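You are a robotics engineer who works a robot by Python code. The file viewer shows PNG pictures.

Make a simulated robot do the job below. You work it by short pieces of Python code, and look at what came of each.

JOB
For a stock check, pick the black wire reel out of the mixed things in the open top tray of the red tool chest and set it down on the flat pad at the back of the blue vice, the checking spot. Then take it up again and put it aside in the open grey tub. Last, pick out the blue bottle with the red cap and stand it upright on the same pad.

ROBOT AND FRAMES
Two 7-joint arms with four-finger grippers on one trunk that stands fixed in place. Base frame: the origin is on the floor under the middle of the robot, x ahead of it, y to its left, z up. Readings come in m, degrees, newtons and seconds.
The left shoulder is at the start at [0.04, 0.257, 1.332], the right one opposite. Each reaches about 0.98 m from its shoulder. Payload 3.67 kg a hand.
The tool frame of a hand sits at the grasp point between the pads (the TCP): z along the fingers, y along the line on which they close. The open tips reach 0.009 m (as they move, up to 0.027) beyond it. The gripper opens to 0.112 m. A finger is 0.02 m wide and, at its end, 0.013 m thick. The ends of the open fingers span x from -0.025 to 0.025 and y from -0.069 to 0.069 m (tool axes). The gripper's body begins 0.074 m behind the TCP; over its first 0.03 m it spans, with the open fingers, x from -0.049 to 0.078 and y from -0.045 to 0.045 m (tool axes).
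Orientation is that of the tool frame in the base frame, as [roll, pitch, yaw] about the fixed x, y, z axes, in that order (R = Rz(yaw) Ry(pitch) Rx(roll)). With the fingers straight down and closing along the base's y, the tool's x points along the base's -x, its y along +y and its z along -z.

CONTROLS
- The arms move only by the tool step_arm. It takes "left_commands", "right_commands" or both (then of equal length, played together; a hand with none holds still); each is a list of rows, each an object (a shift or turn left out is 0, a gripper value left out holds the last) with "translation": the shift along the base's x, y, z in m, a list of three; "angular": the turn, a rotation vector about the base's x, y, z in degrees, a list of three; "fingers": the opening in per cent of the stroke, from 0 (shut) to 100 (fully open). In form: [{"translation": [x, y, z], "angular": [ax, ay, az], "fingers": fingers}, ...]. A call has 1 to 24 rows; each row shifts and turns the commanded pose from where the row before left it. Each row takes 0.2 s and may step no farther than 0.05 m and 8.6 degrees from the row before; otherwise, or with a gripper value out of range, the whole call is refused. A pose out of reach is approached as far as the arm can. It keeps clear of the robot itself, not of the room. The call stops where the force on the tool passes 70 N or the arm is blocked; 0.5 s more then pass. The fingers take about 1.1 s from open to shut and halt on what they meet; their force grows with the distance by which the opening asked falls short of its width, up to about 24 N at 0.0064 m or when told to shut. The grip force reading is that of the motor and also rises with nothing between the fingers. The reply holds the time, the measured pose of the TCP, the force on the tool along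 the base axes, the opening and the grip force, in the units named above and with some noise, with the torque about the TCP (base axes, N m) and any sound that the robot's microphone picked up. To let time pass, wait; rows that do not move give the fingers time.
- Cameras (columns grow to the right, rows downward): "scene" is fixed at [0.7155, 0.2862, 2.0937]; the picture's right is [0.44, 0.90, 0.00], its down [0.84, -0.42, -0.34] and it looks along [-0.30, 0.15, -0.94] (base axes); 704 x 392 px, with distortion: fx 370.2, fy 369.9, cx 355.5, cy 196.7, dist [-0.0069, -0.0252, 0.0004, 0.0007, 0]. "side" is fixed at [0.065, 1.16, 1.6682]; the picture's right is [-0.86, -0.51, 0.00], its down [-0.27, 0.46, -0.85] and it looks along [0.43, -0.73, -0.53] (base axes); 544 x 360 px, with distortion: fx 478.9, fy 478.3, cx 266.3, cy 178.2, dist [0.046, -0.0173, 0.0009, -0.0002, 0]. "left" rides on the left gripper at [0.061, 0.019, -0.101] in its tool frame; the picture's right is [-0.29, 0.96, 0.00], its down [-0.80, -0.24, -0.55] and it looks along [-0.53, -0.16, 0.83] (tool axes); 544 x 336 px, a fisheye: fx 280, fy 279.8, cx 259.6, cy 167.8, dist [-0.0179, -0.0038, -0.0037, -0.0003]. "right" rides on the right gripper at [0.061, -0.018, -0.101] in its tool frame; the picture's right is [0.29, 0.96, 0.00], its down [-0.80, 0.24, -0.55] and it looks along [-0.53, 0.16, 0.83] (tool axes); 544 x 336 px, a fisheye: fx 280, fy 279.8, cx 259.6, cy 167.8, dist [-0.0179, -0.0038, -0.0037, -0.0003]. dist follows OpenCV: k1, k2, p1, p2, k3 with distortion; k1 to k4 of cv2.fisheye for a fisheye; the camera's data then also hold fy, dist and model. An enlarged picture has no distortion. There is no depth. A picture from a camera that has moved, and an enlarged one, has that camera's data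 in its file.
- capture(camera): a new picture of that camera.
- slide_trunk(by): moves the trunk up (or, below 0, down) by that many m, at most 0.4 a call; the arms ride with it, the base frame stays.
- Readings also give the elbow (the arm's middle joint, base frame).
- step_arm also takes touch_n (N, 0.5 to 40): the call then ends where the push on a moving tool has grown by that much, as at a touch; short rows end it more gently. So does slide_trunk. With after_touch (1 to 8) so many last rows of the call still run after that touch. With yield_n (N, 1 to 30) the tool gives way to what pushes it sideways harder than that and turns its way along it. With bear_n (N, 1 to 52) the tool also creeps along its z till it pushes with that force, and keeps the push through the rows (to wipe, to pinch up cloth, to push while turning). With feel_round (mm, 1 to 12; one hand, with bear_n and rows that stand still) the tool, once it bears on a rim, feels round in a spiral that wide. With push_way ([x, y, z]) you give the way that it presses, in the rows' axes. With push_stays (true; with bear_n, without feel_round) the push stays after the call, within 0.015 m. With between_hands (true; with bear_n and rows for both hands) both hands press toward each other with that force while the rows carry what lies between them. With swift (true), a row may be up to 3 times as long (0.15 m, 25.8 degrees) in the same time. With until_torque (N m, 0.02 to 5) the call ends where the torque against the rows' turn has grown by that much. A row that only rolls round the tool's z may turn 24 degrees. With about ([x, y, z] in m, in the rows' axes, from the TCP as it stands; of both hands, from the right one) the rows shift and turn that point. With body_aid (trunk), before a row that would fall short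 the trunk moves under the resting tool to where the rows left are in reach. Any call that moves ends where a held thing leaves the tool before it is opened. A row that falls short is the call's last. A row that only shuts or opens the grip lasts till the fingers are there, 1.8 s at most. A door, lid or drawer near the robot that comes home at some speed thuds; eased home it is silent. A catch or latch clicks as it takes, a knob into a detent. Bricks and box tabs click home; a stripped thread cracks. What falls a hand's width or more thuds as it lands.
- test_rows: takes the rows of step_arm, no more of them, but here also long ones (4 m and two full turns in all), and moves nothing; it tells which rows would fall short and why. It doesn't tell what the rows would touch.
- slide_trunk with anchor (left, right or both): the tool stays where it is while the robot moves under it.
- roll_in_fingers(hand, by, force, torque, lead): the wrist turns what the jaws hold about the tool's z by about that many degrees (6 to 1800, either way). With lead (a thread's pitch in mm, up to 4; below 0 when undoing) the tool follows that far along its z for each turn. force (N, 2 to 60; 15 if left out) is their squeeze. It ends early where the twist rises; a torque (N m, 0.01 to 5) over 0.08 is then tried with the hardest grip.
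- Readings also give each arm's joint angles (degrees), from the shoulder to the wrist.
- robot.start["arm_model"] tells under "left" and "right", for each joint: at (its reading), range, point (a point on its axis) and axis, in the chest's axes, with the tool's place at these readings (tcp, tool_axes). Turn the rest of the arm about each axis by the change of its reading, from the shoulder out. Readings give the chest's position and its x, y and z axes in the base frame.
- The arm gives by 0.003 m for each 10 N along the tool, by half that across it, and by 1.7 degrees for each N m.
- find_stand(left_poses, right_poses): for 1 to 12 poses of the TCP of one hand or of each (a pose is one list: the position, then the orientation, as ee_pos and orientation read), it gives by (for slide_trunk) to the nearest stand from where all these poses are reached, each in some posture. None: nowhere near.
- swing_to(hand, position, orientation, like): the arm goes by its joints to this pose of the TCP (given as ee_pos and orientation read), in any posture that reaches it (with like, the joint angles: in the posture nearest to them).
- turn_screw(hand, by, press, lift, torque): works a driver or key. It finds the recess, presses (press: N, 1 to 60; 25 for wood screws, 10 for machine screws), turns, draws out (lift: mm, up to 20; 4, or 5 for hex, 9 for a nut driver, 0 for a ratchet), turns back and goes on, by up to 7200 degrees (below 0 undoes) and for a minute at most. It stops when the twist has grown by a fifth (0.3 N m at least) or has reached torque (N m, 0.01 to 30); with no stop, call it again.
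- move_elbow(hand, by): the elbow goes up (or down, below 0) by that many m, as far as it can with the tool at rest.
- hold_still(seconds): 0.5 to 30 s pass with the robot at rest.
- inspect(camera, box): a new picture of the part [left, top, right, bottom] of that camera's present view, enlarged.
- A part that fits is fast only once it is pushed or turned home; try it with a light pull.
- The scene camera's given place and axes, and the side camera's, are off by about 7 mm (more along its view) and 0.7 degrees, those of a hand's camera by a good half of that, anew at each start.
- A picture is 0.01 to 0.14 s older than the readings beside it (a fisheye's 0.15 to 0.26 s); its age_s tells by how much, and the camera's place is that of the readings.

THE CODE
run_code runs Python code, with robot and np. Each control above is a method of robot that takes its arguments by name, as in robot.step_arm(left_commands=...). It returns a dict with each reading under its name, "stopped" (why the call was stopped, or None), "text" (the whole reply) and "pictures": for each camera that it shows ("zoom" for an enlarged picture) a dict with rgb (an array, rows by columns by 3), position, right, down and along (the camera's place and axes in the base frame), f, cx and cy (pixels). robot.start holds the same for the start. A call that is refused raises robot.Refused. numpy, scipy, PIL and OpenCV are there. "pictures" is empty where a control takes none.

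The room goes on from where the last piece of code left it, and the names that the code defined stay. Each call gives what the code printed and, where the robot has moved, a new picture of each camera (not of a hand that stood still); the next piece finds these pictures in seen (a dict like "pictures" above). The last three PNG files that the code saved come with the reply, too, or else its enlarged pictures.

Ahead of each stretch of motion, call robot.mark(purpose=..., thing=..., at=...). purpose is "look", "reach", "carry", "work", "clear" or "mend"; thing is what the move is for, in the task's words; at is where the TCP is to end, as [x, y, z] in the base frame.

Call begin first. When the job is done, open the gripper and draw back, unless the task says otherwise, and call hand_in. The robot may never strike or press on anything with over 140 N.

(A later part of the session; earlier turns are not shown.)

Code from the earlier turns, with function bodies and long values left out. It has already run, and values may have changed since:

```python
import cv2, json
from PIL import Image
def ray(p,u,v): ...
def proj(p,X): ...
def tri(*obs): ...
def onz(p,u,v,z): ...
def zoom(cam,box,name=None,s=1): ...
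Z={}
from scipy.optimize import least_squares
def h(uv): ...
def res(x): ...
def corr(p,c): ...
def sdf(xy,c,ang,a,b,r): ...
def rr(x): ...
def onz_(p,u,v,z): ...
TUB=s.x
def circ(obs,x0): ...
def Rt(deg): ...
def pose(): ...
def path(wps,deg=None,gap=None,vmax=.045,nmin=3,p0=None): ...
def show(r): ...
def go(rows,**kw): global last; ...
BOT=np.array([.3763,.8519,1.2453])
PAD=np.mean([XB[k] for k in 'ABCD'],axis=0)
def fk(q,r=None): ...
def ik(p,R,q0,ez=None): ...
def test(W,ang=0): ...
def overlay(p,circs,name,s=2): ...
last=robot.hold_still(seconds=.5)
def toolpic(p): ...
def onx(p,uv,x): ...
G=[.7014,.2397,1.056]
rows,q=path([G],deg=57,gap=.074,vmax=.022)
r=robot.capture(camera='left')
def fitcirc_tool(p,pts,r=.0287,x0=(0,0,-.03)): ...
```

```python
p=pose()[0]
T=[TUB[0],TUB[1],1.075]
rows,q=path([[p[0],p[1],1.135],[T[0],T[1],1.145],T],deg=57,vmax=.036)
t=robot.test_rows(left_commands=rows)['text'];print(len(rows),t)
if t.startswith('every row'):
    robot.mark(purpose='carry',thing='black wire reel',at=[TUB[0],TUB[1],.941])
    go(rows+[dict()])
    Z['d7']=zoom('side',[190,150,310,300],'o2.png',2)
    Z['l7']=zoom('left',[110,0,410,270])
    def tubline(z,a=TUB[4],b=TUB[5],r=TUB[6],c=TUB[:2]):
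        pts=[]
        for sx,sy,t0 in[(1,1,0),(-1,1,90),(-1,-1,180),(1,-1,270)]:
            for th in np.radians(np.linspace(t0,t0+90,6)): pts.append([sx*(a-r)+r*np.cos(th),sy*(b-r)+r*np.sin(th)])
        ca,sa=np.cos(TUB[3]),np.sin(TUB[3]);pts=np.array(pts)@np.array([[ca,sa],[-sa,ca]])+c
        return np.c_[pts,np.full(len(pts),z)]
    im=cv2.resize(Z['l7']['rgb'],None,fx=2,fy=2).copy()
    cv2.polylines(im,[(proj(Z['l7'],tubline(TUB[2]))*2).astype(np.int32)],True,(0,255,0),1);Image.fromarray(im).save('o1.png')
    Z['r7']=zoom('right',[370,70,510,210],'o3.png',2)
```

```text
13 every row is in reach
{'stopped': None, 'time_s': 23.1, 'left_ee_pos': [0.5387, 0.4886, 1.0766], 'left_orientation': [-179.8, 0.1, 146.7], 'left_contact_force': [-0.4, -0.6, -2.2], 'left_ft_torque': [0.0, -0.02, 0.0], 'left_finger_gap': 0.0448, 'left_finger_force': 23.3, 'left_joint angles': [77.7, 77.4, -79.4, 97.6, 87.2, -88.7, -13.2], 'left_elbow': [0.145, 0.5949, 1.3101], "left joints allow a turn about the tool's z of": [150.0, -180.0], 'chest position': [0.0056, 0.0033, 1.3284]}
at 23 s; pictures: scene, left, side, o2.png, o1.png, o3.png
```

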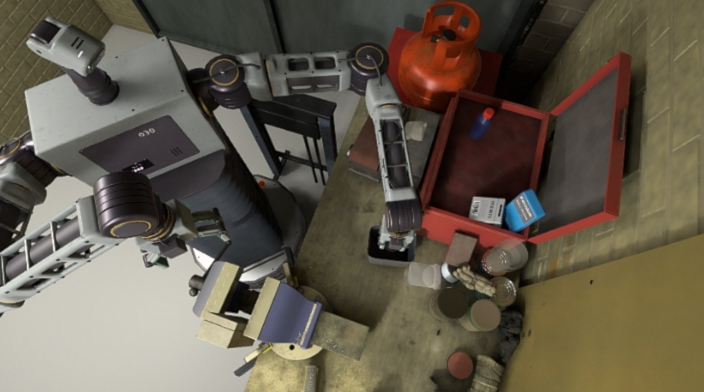

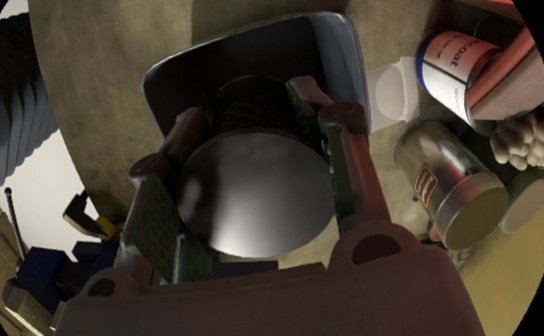

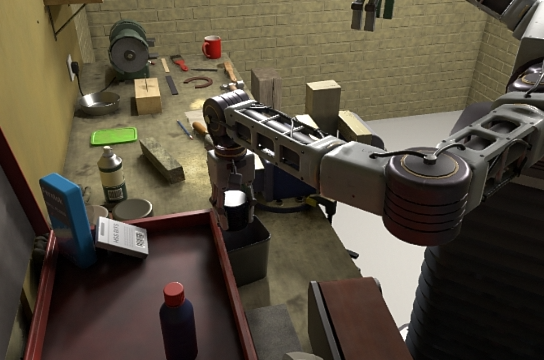

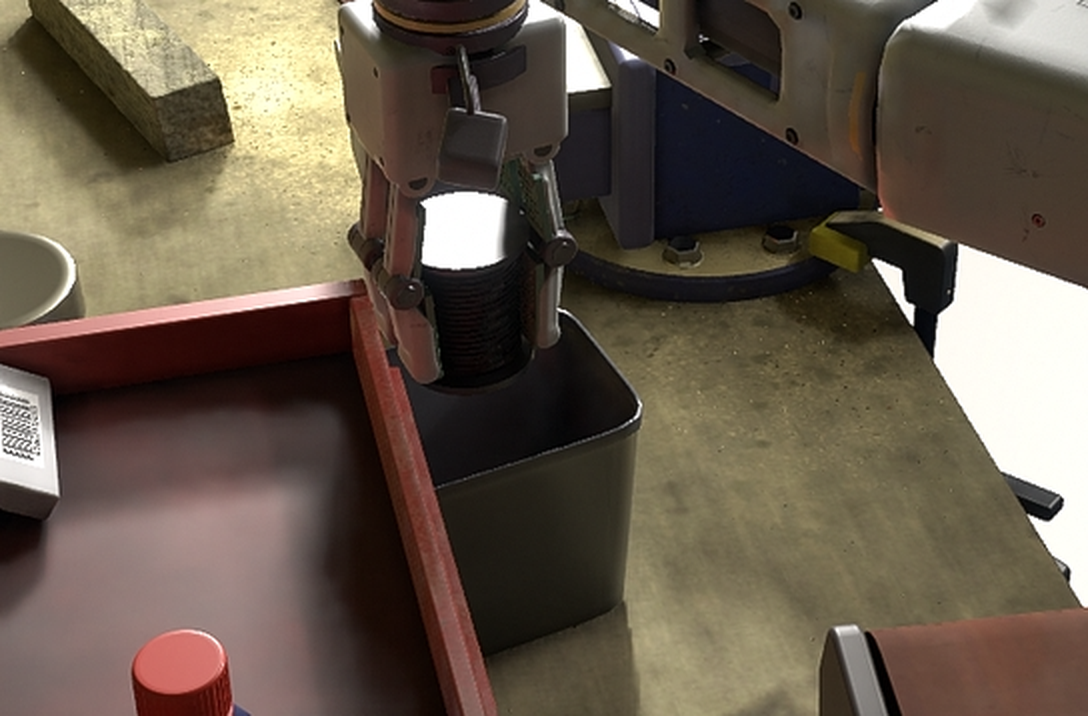

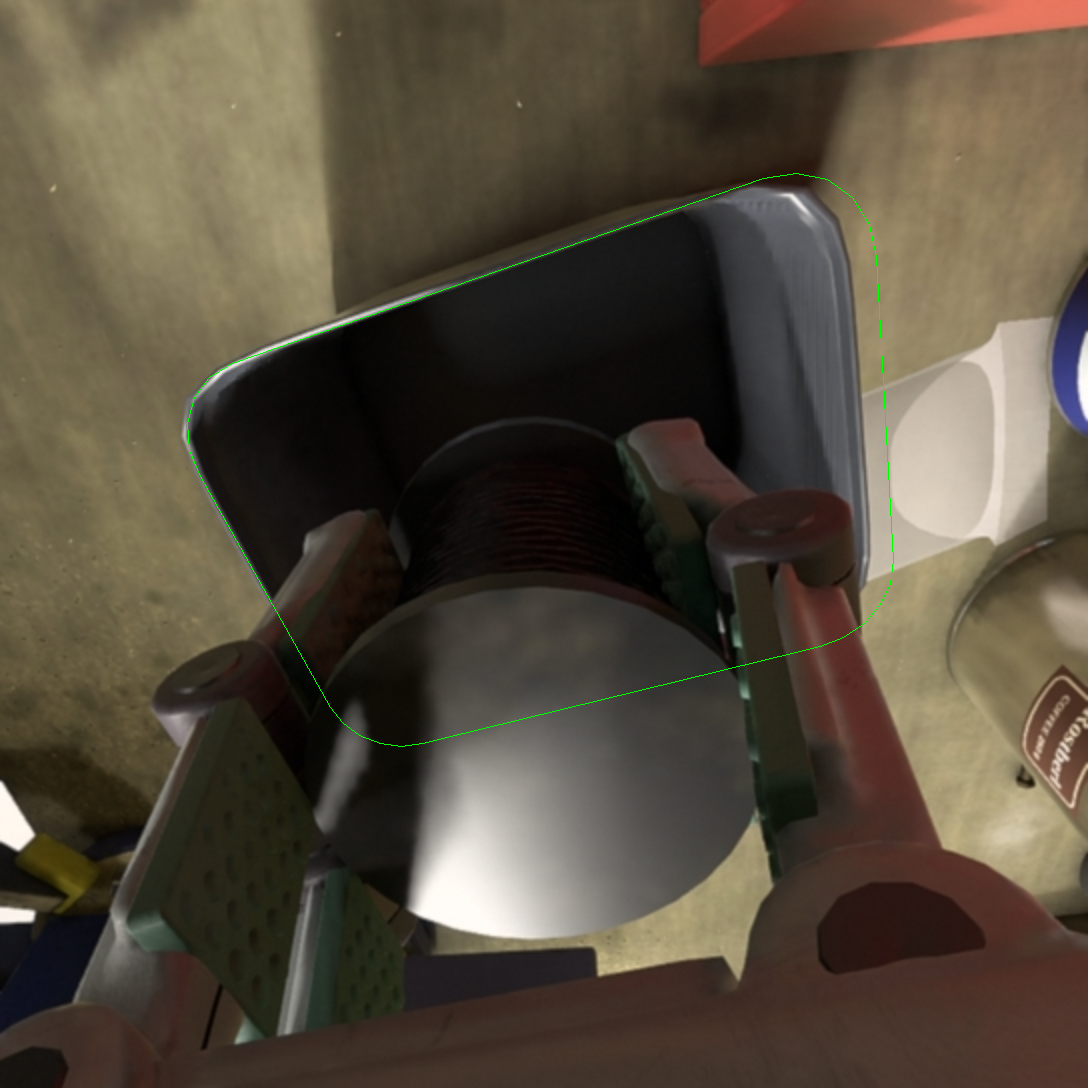

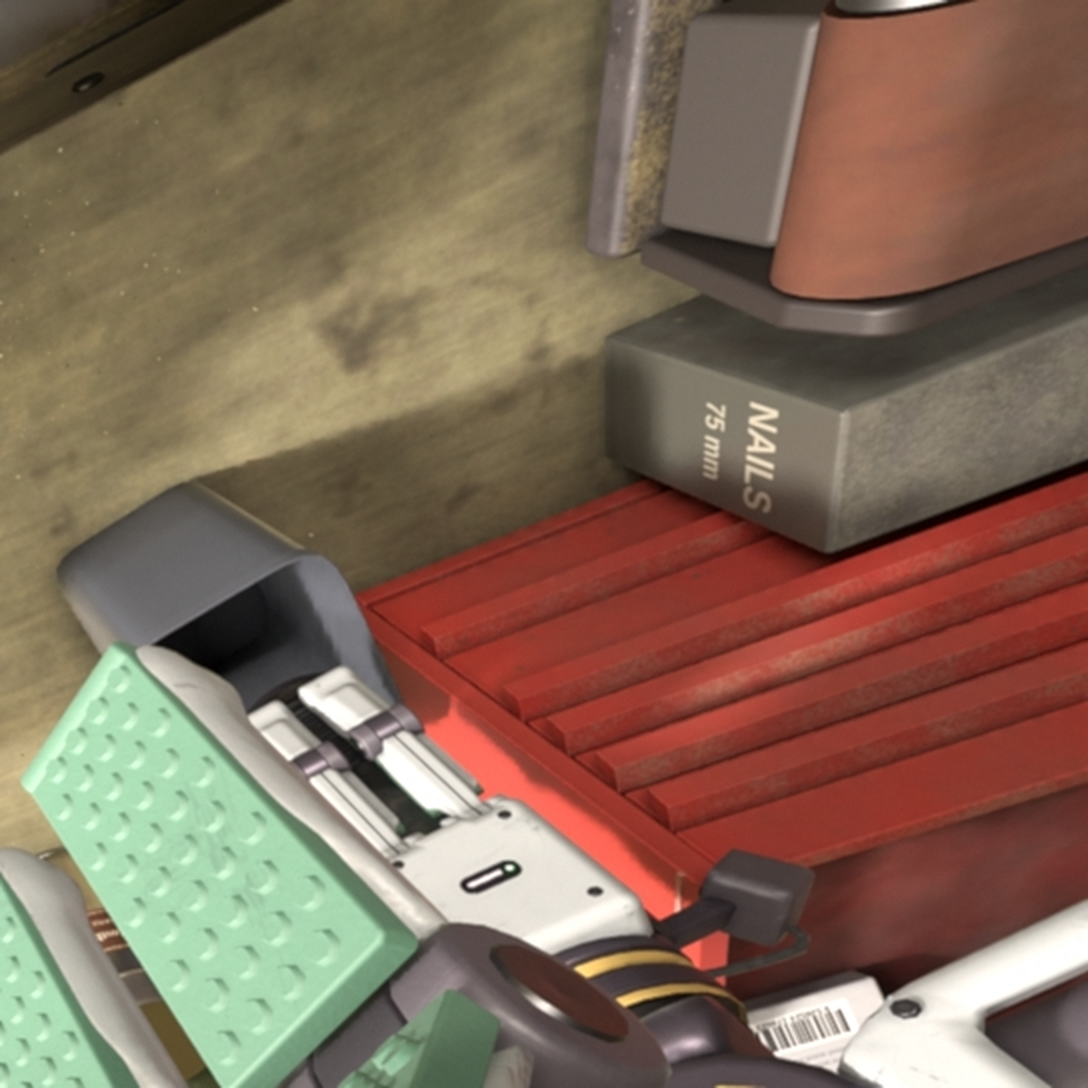

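```python
pts=[(183,432),(215,370),(330,320),(550,249),(740,186),(810,186),(838,222),(853,300),(869,520),(230,530),(270,600)]
s=least_squares(lambda x:[sdf(onz_(Z['l7'],*h(uv),x[2])[:2],x[:2],x[3],*TUB[4:]) for uv in pts],TUB[:4]);print(s.x,np.degrees(s.x[3]),np.std(s.fun))
c=(s.x[:2]+TUB[:2])/2;print(c)
assert np.linalg.norm(c-TUB[:2])<.004
rows,q=path([[c[0],c[1],.955]],deg=57,vmax=.025)
t=robot.test_rows(left_commands=rows+[dict(translation=[0,0,-.02])])['text'];print(t)
assert t.startswith('every')
robot.mark(purpose='carry',thing='black wire reel',at=[c[0],c[1],.941])
go(rows+[dict()])
if last['stopped'] is None and np.linalg.norm(np.array(last['left_contact_force'])-[0,0,-2.2])<2.5:
    go([dict(translation=[0,0,-.003])]*8,touch_n=3)
Z['r8']=zoom('right',[370,70,510,210],'o3.png',2)
```

```text
[0.53780779 0.48817925 1.01076975 0.99284512] 56.88583533699195 0.00037073355475122715
[0.5388149  0.48937037]
every row is in reach
{'stopped': None, 'time_s': 25.0, 'left_ee_pos': [0.5382, 0.4911, 0.9533], 'left_orientation': [179.9, -0.2, 146.9], 'left_contact_force': [-0.4, 0.2, -2.7], 'left_ft_torque': [0.0, 0.0, 0.03], 'left_finger_gap': 0.0448, 'left_finger_force': 23.2, 'left_joint angles': [68.7, 74.1, -85.1, 92.9, 82.9, -74.6, -13.6], 'left_elbow': [0.1587, 0.5865, 1.2849], "left joints allow a turn about the tool's z of": [150.0, -180.0], 'chest position': [0.0057, 0.0039, 1.3304]}
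{'stopped': "stopped in row 6 (left hand): the force on the tool changed by as much as was asked; the commanded pose now lies on the row's line, as far along as the tool got", 'time_s': 26.7, 'left_ee_pos': [0.5373, 0.49, 0.9404], 'left_orientation': [179.9, -0.2, 146.9], 'left_contact_force': [-0.5, 0.4, -2.4], 'left_ft_torque': [0.0, 0.0, -0.02], 'left_finger_gap': 0.0448, 'left_finger_force': 23.3, 'left_joint angles': [67.6, 73.7, -85.3, 92.5, 82.5, -73.4, -13.4], 'left_elbow': [0.1604, 0.5849, 1.2852], "left joints allow a turn about the tool's z of": [150.0, -180.0], 'chest position': [0.0059, 0.004, 1.3304]}
at 27 s; pictures: scene, left, side, o3.png
```

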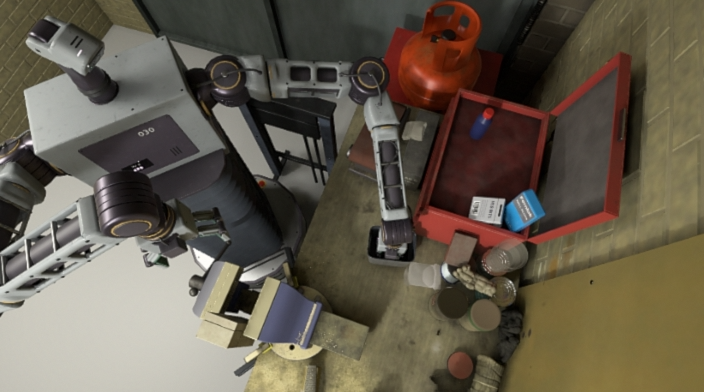

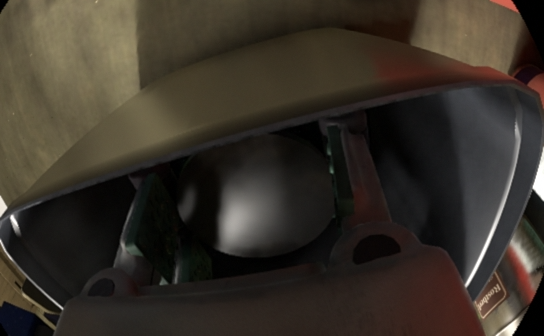

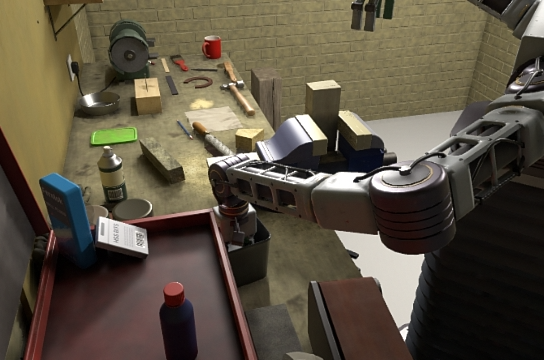

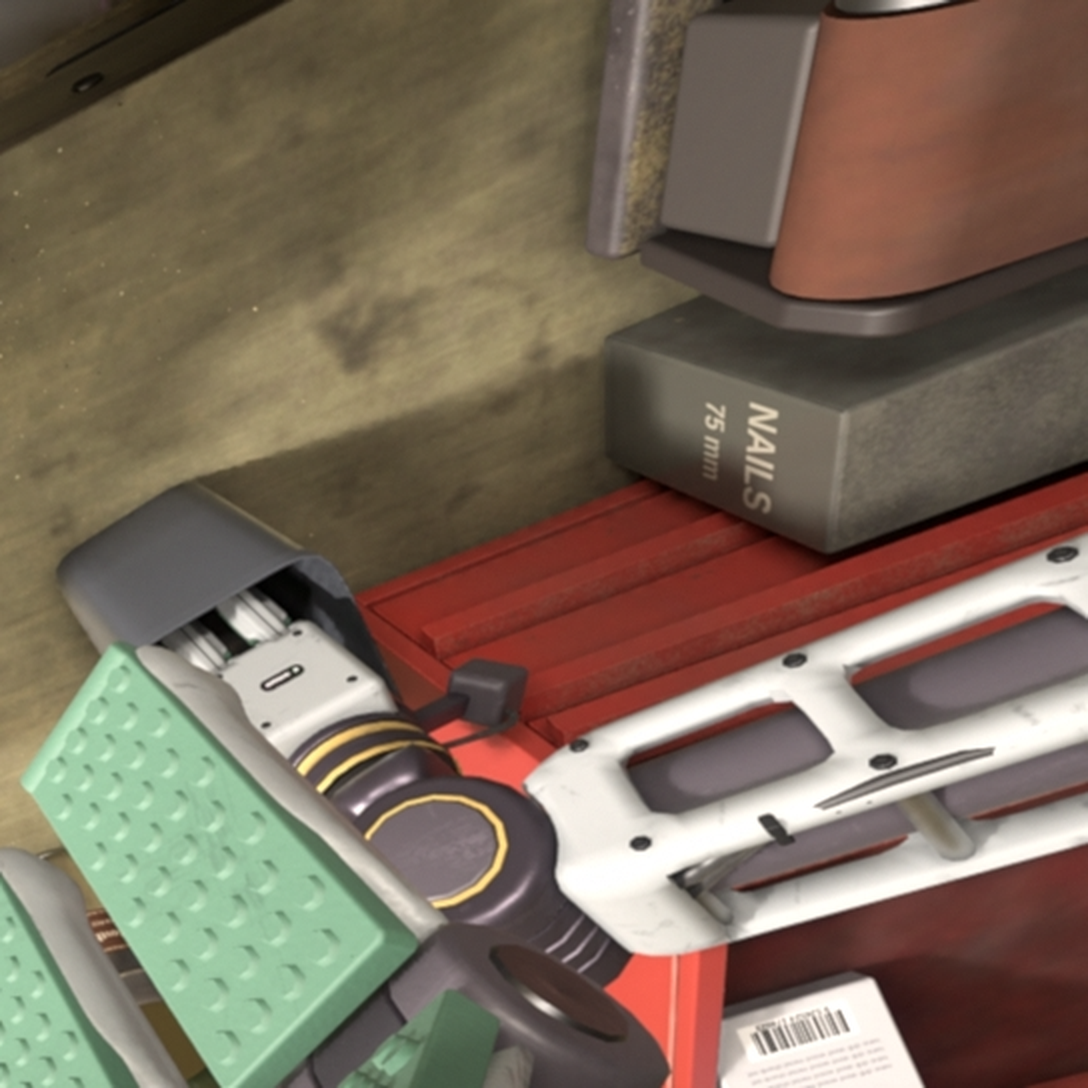

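```python
robot.mark(purpose='clear',thing='black wire reel',at=[.5375,.49,1.09])
go([dict(translation=[0,0,-.001]),dict(fingers=.073/.112*100)]+[dict(translation=[0,0,d]) for d in(.008,.016,.022,.028,.032,.03,.015)])
print(last['text'][-300:])
Z['l9']=zoom('left',[130,0,400,220])
Image.fromarray((255*(Z['l9']['rgb']/255)**.6).astype(np.uint8)).save('o1.png')
```

```text
{'stopped': None, 'time_s': 29.4, 'left_ee_pos': [0.5373, 0.4892, 1.093], 'left_orientation': [-180.0, 0.1, 147.4], 'left_contact_force': [-0.4, -0.3, 0.8], 'left_ft_torque': [-0.01, 0.01, -0.03], 'left_finger_gap': 0.0727, 'left_finger_force': 0.0, 'left_joint angles': [75.9, 77.5, -75.8, 97.9, 86.9, -90.8, -12.6], 'left_elbow': [0.1444, 0.5908, 1.313], "left joints allow a turn about the tool's z of": [160.0, -180.0], 'chest position': [0.0055, 0.0038, 1.3304]}
72.2, 91.1, -67.9, 110.5, -93.9]
right_elbow: [0.3644, -0.2997, 1.4679]
left joints allow a turn about the tool's z of: [160.0, -180.0]
trunk travel left (down, up): [-0.451, 0.062]
chest position: [0.0055, 0.0038, 1.3304]
chest axes: [[1.0, 0.0, -0.0044], [0.0, 1.0, -0.0023], [0.0044, 0.0023, 1.0]]
at 29 s; pictures: scene, left, side, o1.png
```

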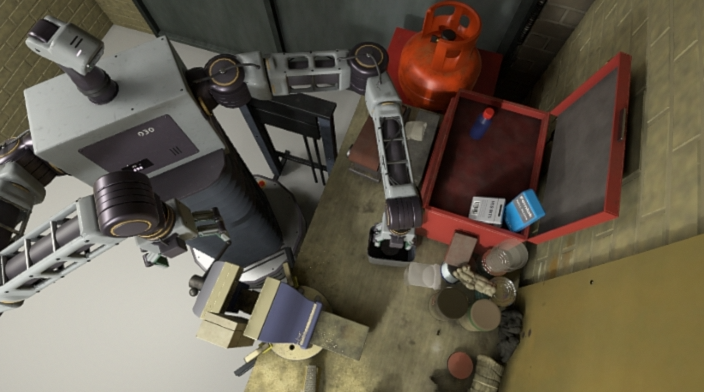

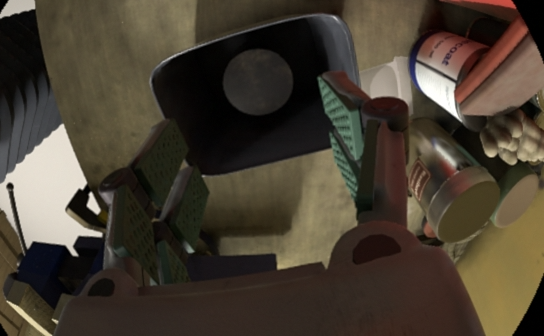

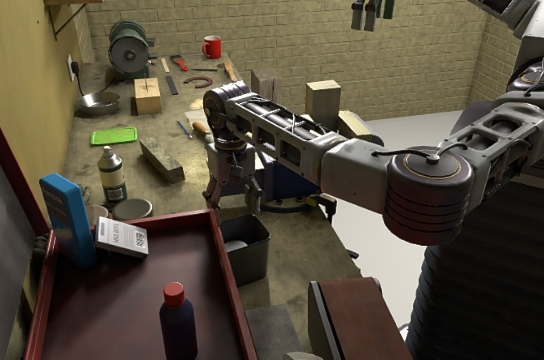

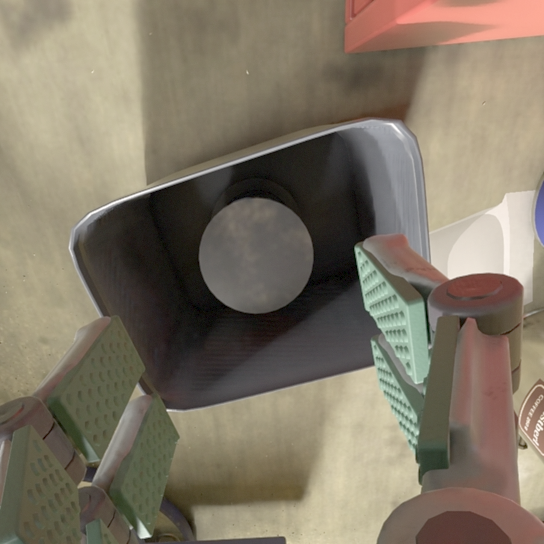

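```python
p=pose()[0]
T=[BOT[0],BOT[1],1.295]
rows,q=path([[p[0],p[1],1.315],[T[0]+.01,T[1]-.015,1.325],T],deg=57)
print(q.round(3))
t=robot.test_rows(left_commands=rows)['text'];print(len(rows),t)
if t.startswith('every row'):
    robot.mark(purpose='reach',thing='blue bottle with the red cap',at=[BOT[0],BOT[1],1.19])
    go(rows+[dict()])
    Z['l10']=zoom('left',[170,10,350,190])
    overlay(Z['l10'],[(BOT,.0116),([*BOT[:2],1.127],.019),([*BOT[:2],1.208],.019)],'o1.png')
```

```text
[[0.537 0.489 1.093]
 [0.537 0.489 1.105]
 [0.537 0.491 1.133]
 [0.534 0.497 1.175]
 [0.529 0.508 1.216]
 [0.521 0.528 1.254]
 [0.509 0.555 1.284]
 [0.494 0.59  1.305]
 [0.477 0.628 1.316]
 [0.46  0.667 1.32 ]
 [0.443 0.706 1.321]
 [0.426 0.746 1.32 ]
 [0.408 0.785 1.318]
 [0.391 0.824 1.311]
 [0.38  0.846 1.302]
 [0.376 0.852 1.295]]
15 every row is in reach
{'stopped': None, 'time_s': 33.5, 'left_ee_pos': [0.3769, 0.8522, 1.2934], 'left_orientation': [-179.9, -0.4, 146.8], 'left_contact_force': [0.2, -0.1, 0.3], 'left_ft_torque': [0.02, 0.01, -0.01], 'left_finger_gap': 0.0727, 'left_finger_force': 0.1, 'left_joint angles': [148.1, 84.1, -123.4, 52.2, 78.1, -112.3, -69.2], 'left_elbow': [0.0891, 0.6039, 1.377], "left joints allow a turn about the tool's z of": [100.0, -240.0], 'chest position': [0.0063, 0.0044, 1.3293]}
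at 33 s; pictures: scene, left, side, o1.png
```

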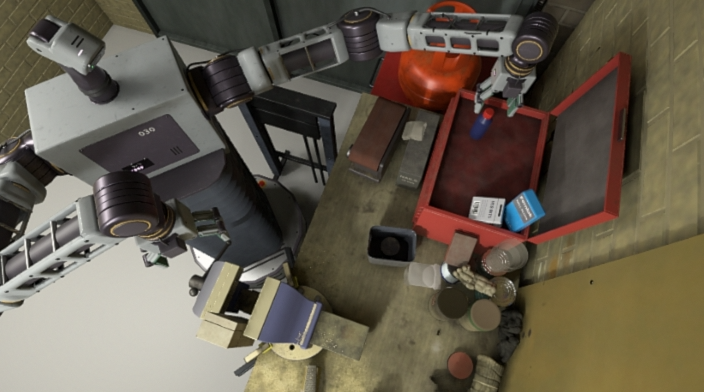

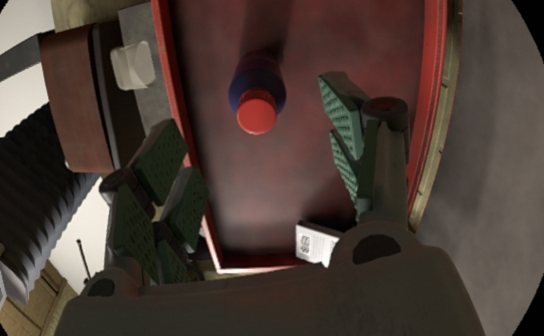

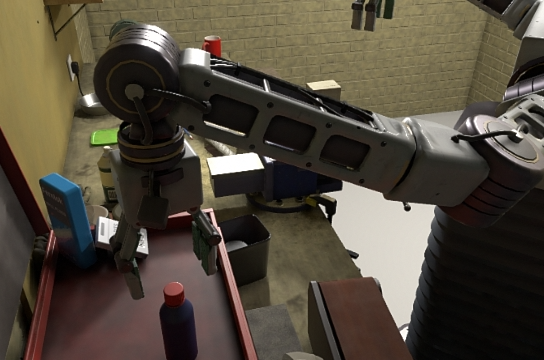

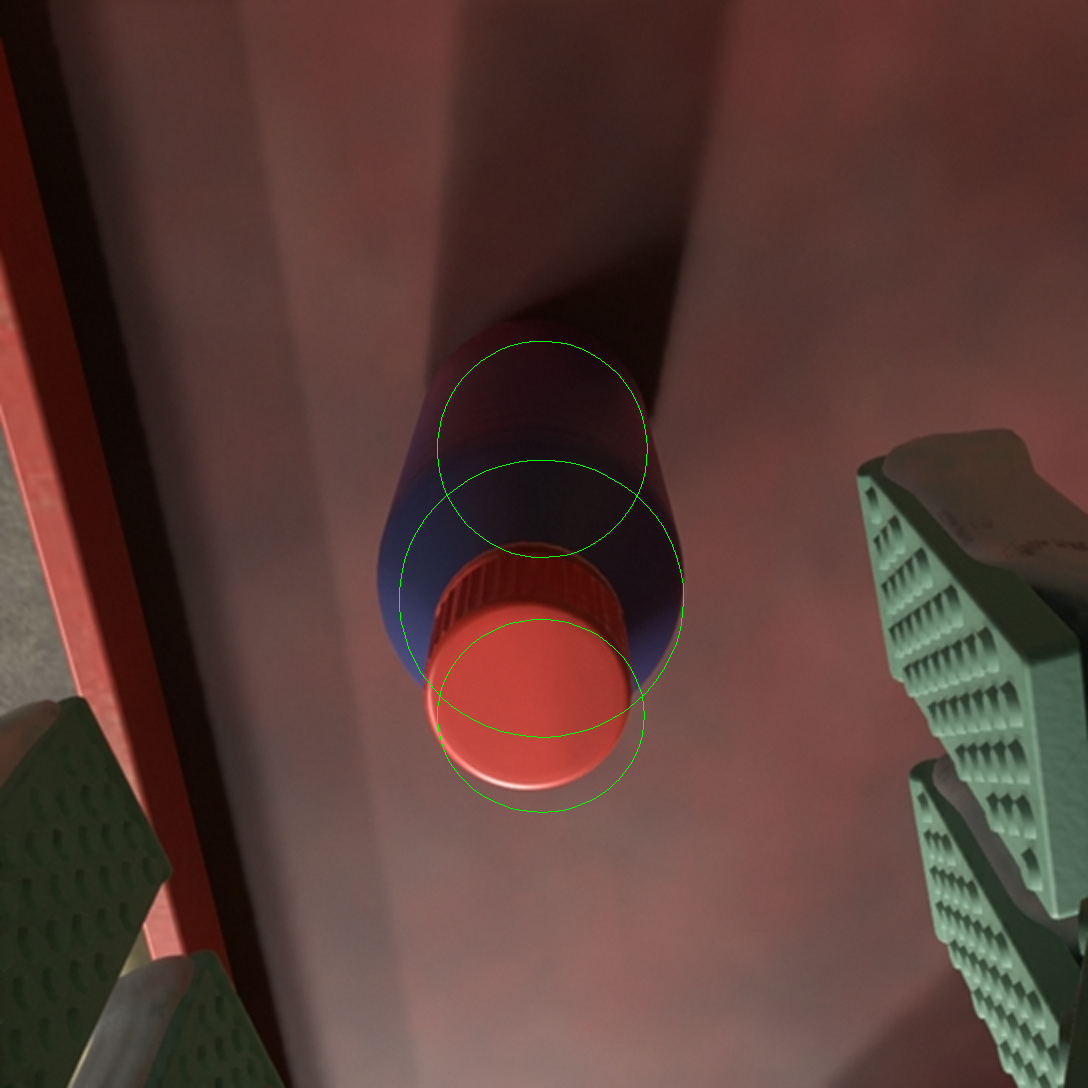

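```python
G=np.array([.3745,.8524,1.188])
t=test([G,[G[0],G[1],1.27],[.54,.55,1.27],[PAD[0],PAD[1],1.19],[PAD[0],PAD[1],1.08]]);print(t)
assert t.startswith('every')
robot.mark(purpose='reach',thing='blue bottle with the red cap',at=G.tolist())
rows,q=path([G],deg=57,gap=.066,vmax=.025)
go(rows)
if last['stopped'] is None and np.linalg.norm(pose()[0][:2]-G[:2])<.0035:
    go([dict(fingers=0)])
Z['l11']=zoom('left',[140,50,380,290],'o1.png',2)
Z['d11']=zoom('side',[110,220,250,360],'o2.png',2)
```

```text
every row is in reach
{'stopped': None, 'time_s': 35.3, 'left_ee_pos': [0.3739, 0.8519, 1.1876], 'left_orientation': [-179.9, 0.0, 147.0], 'left_contact_force': [-0.2, -0.3, -0.7], 'left_ft_torque': [0.01, 0.02, 0.0], 'left_finger_gap': 0.0655, 'left_finger_force': 0.1, 'left_joint angles': [139.8, 92.8, -123.0, 60.3, 79.6, -103.3, -66.1], 'left_elbow': [0.0607, 0.61, 1.3282], "left joints allow a turn about the tool's z of": [100.0, -230.0], 'chest position': [0.006, 0.0045, 1.3293]}
{'stopped': None, 'time_s': 36.0, 'left_ee_pos': [0.3752, 0.8527, 1.1868], 'left_orientation': [179.7, -0.1, 146.9], 'left_contact_force': [0.2, -0.4, -0.3], 'left_mean force': [-0.23, -0.12, -0.18], 'left_ft_torque': [0.0, 0.01, -0.04], 'left_finger_gap': 0.0404, 'left_finger_force': 23.5, 'left_joint angles': [139.8, 93.1, -122.7, 60.8, 79.2, -103.1, -65.9], 'left_elbow': [0.0609, 0.6094, 1.3237], "left joints allow a turn about the tool's z of": [100.0, -230.0], 'chest position': [0.0062, 0.0045, 1.3293]}
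at 36 s; pictures: scene, left, side, o1.png, o2.png
```

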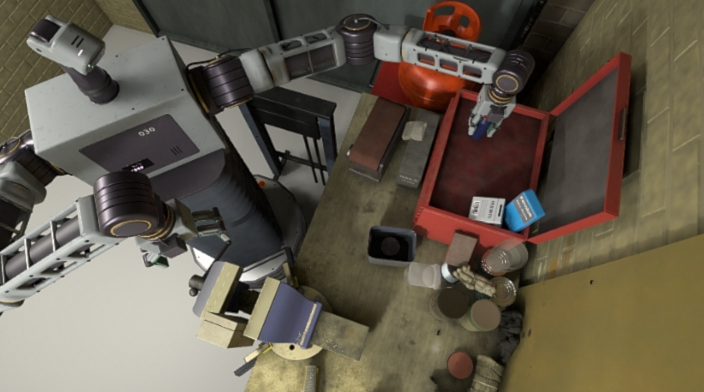

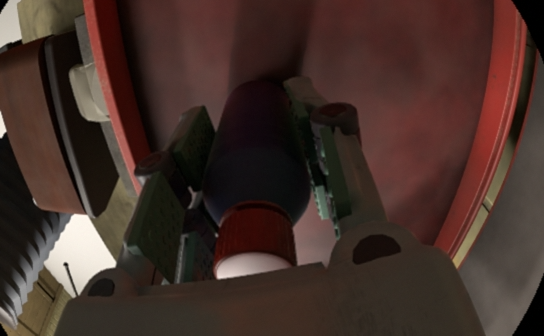

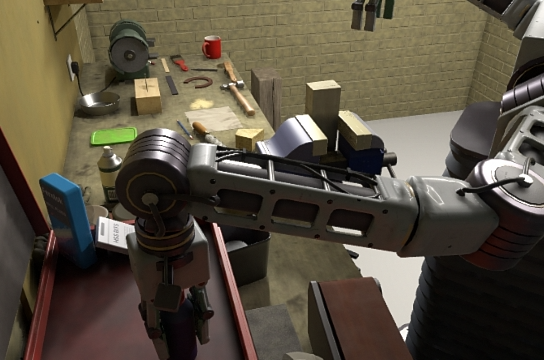

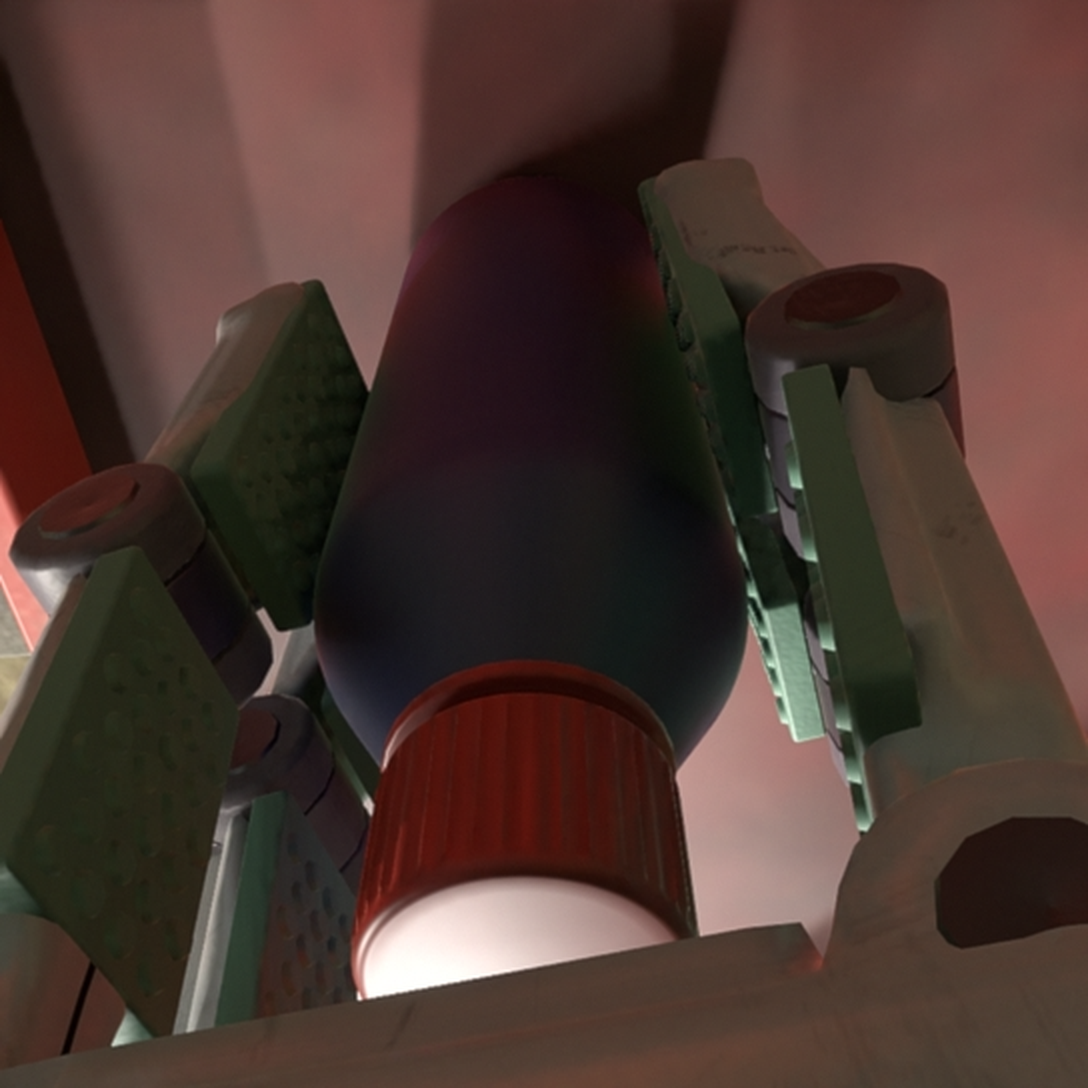

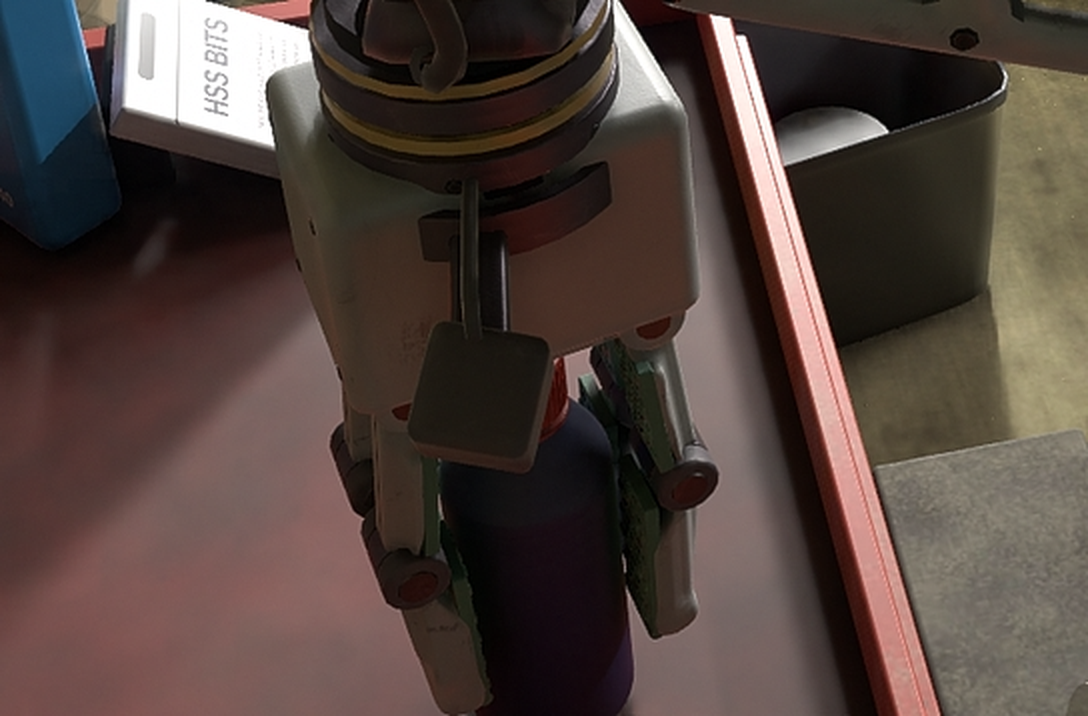

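```python
p=pose()[0]
T=[PAD[0],PAD[1]+.002,1.106]
rows,q=path([[p[0],p[1],1.28],[.55,.55,1.28],[T[0],T[1],1.21],T],deg=57,vmax=.041)
t=robot.test_rows(left_commands=rows)['text'];print(len(rows),t)
if t.startswith('every row'):
    robot.mark(purpose='carry',thing='blue bottle with the red cap',at=[PAD[0],PAD[1],1.082])
    go(rows+([dict()] if len(rows)<24 else []))
    Z['l12']=zoom('left',[140,50,380,290],'o1.png',2)
    Z['d12']=zoom('side',[190,100,280,190],'o2.png',2)
```

```text
22 every row is in reach
{'stopped': None, 'time_s': 41.6, 'left_ee_pos': [0.7014, 0.2461, 1.1089], 'left_orientation': [-179.6, 0.1, 147.1], 'left_contact_force': [-0.6, -0.1, -0.8], 'left_ft_torque': [-0.01, 0.0, 0.04], 'left_finger_gap': 0.0404, 'left_finger_force': 24.0, 'left_joint angles': [107.4, 32.7, -118.8, 69.6, 111.0, -77.4, -2.1], 'left_elbow': [0.3406, 0.424, 1.4083], "left joints allow a turn about the tool's z of": [170.0, -180.0], 'chest position': [0.0072, 0.0013, 1.331]}
at 42 s; pictures: scene, left, side, o1.png, o2.png
```

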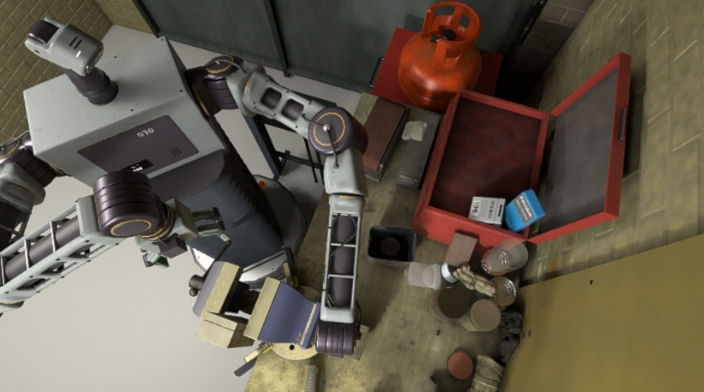

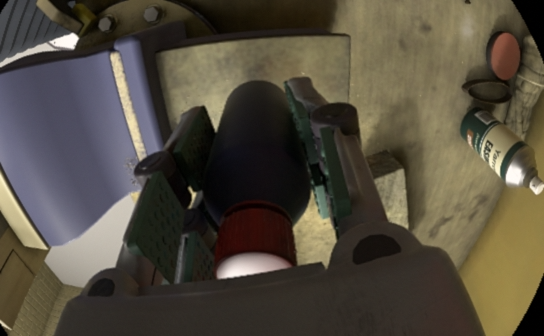

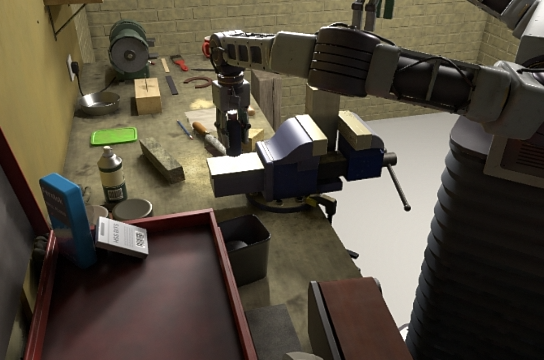

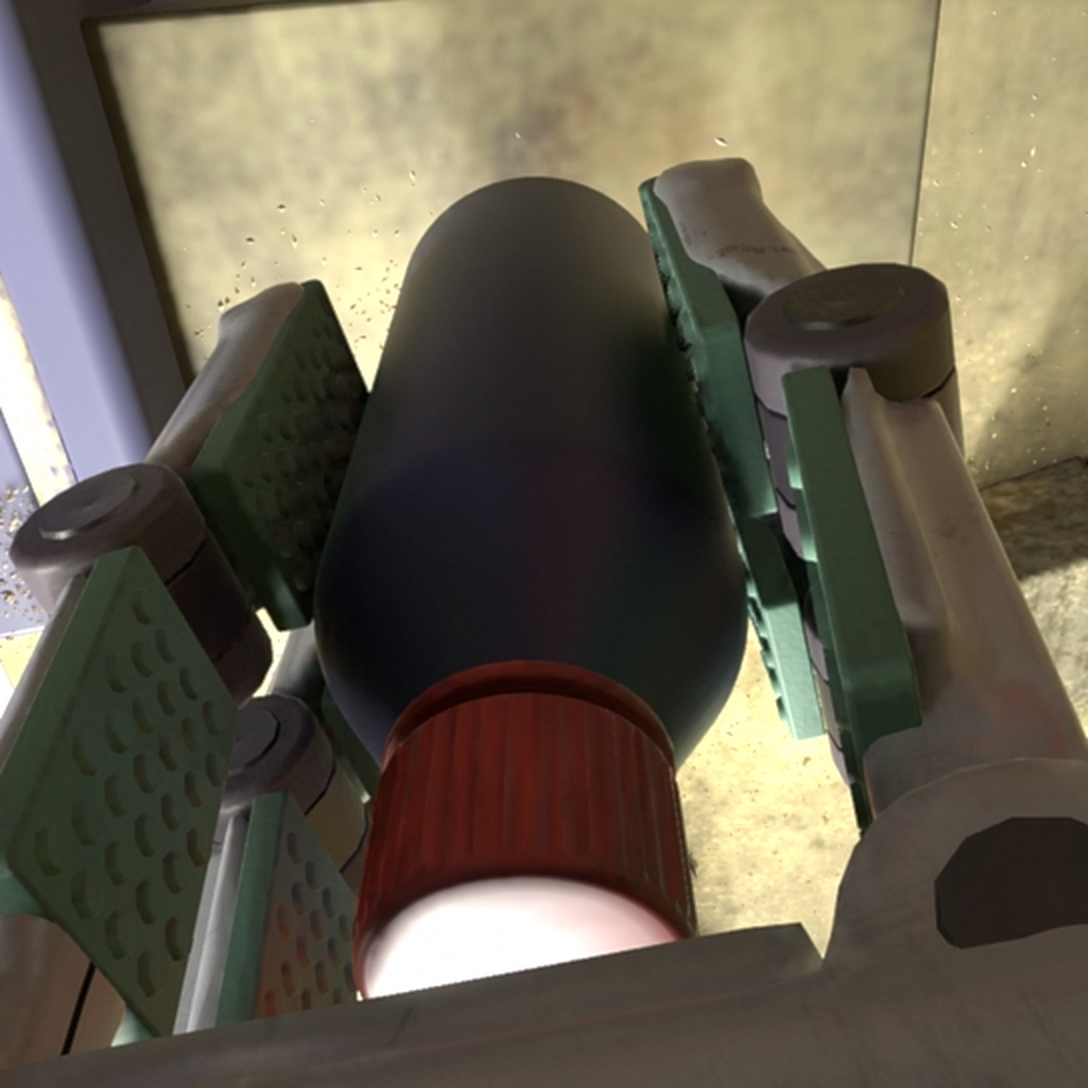

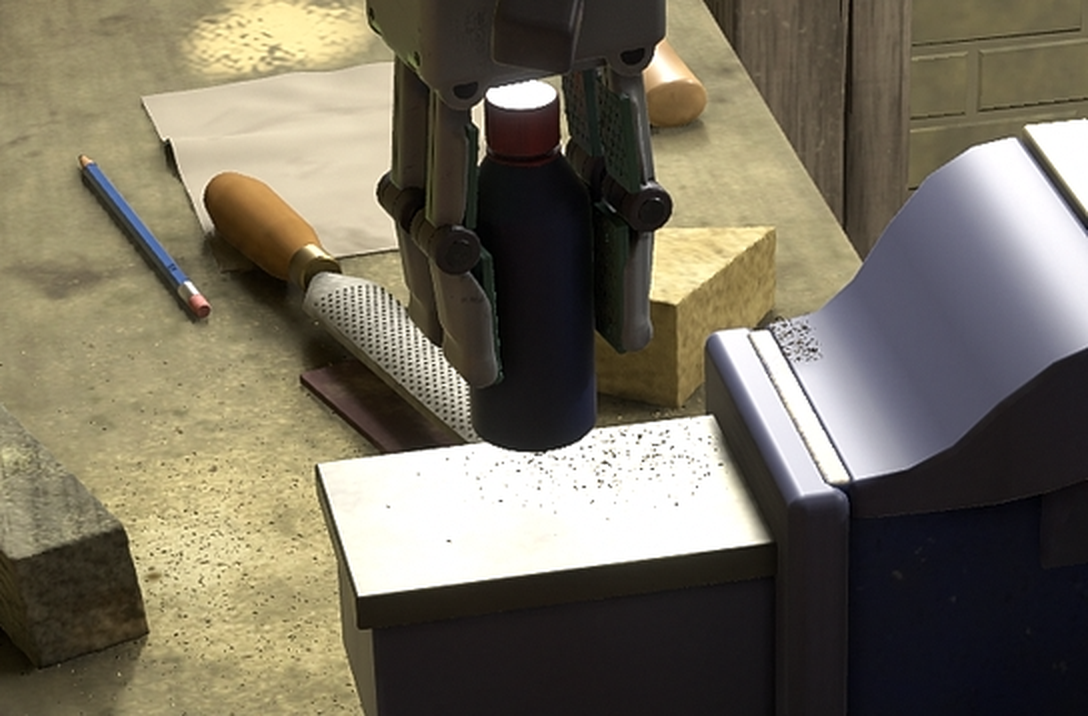

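```python
robot.mark(purpose='carry',thing='blue bottle with the red cap',at=[PAD[0],PAD[1],1.082])
go([dict(translation=[0,-.0005,-.005])]*4+[dict(translation=[0,0,-.0025])]*7,touch_n=3)
Z['d13']=zoom('side',[190,100,280,190],'o2.png',2)
```

```text
{'stopped': "stopped in row 10 (left hand): the force on the tool changed by as much as was asked; the commanded pose now lies on the row's line, as far along as the tool got", 'time_s': 44.0, 'left_ee_pos': [0.7007, 0.2442, 1.0789], 'left_orientation': [-179.6, 0.1, 147.1], 'left_contact_force': [-0.3, -1.1, 0.3], 'left_ft_torque': [-0.05, 0.01, 0.03], 'left_finger_gap': 0.0404, 'left_finger_force': 24.0, 'left_joint angles': [104.5, 32.5, -118.6, 69.5, 109.4, -75.1, -1.5], 'left_elbow': [0.3467, 0.421, 1.3951], "left joints allow a turn about the tool's z of": [170.0, -180.0], 'chest position': [0.0072, 0.0012, 1.331]}
at 44 s; pictures: scene, left, side, o2.png
```

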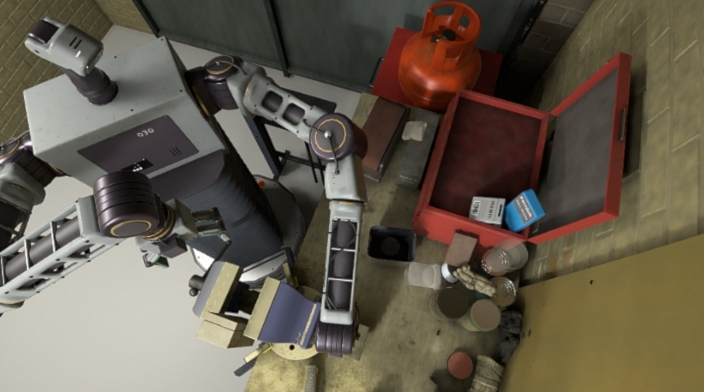

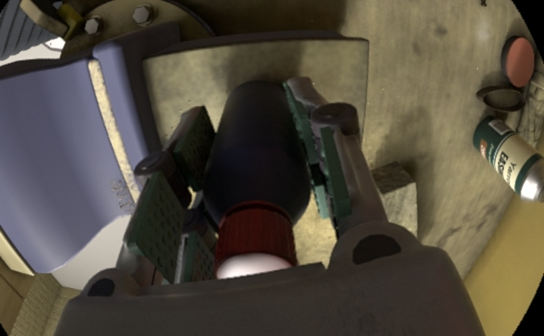

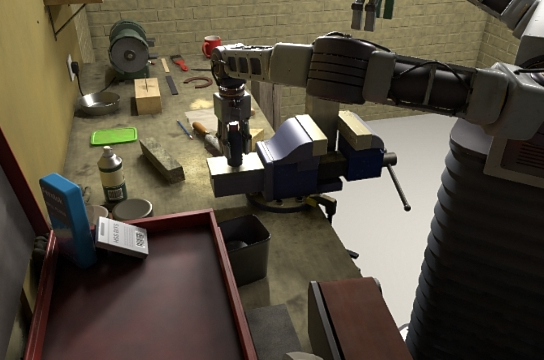

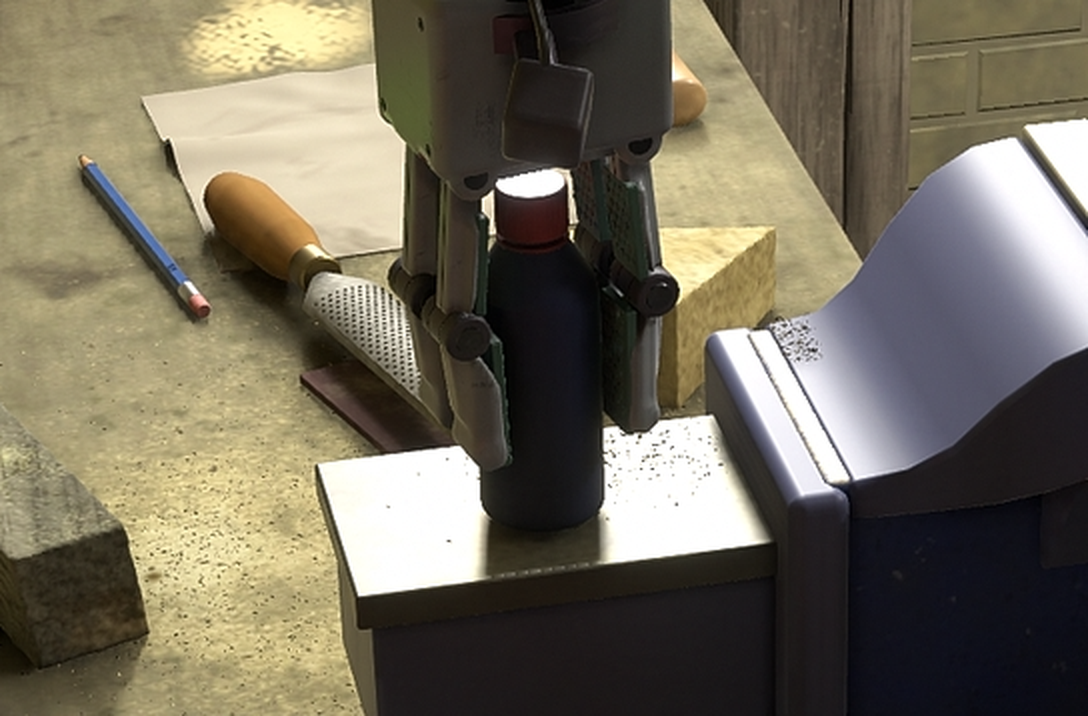

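```python
p=pose()[0];T=[.62,.33,1.275]
rows,q=path([[p[0],p[1],1.15],[p[0],p[1],1.25],T],vmax=.035)
rows[3]['fingers']=100
rows=[dict(fingers=.078/.112*100)]+rows
t=robot.test_rows(left_commands=rows)['text'];print(t,q.round(3))
assert t.startswith('every')
robot.mark(purpose='clear',thing='blue bottle with the red cap',at=T)
go(rows)
_=zoom('side',[180,100,300,200],'o1.png',2)
_=zoom('scene',[300,170,560,380],'o2.png',2)
_=zoom('right',[250,150,370,270],'o3.png',1)
```

```text
every row is in reach [[0.701 0.244 1.079]
 [0.701 0.244 1.088]
 [0.701 0.244 1.111]
 [0.701 0.244 1.146]
 [0.701 0.244 1.181]
 [0.699 0.246 1.215]
 [0.683 0.263 1.241]
 [0.662 0.285 1.257]
 [0.64  0.309 1.268]
 [0.625 0.324 1.273]
 [0.62  0.33  1.275]]
{'stopped': None, 'time_s': 47.7, 'left_ee_pos': [0.6212, 0.3299, 1.2744], 'left_orientation': [-179.4, 0.2, 147.1], 'left_contact_force': [0.4, -0.3, -0.2], 'left_ft_torque': [0.01, 0.02, -0.02], 'left_finger_gap': 0.1114, 'left_finger_force': 0.0, 'left_joint angles': [124.6, 49.1, -116.1, 83.8, 111.9, -93.2, -2.7], 'left_elbow': [0.2555, 0.5034, 1.4631], "left joints allow a turn about the tool's z of": [170.0, -180.0], 'chest position': [0.007, 0.0026, 1.3302]}
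at 48 s; pictures: scene, left, side, o1.png, o2.png, o3.png
```

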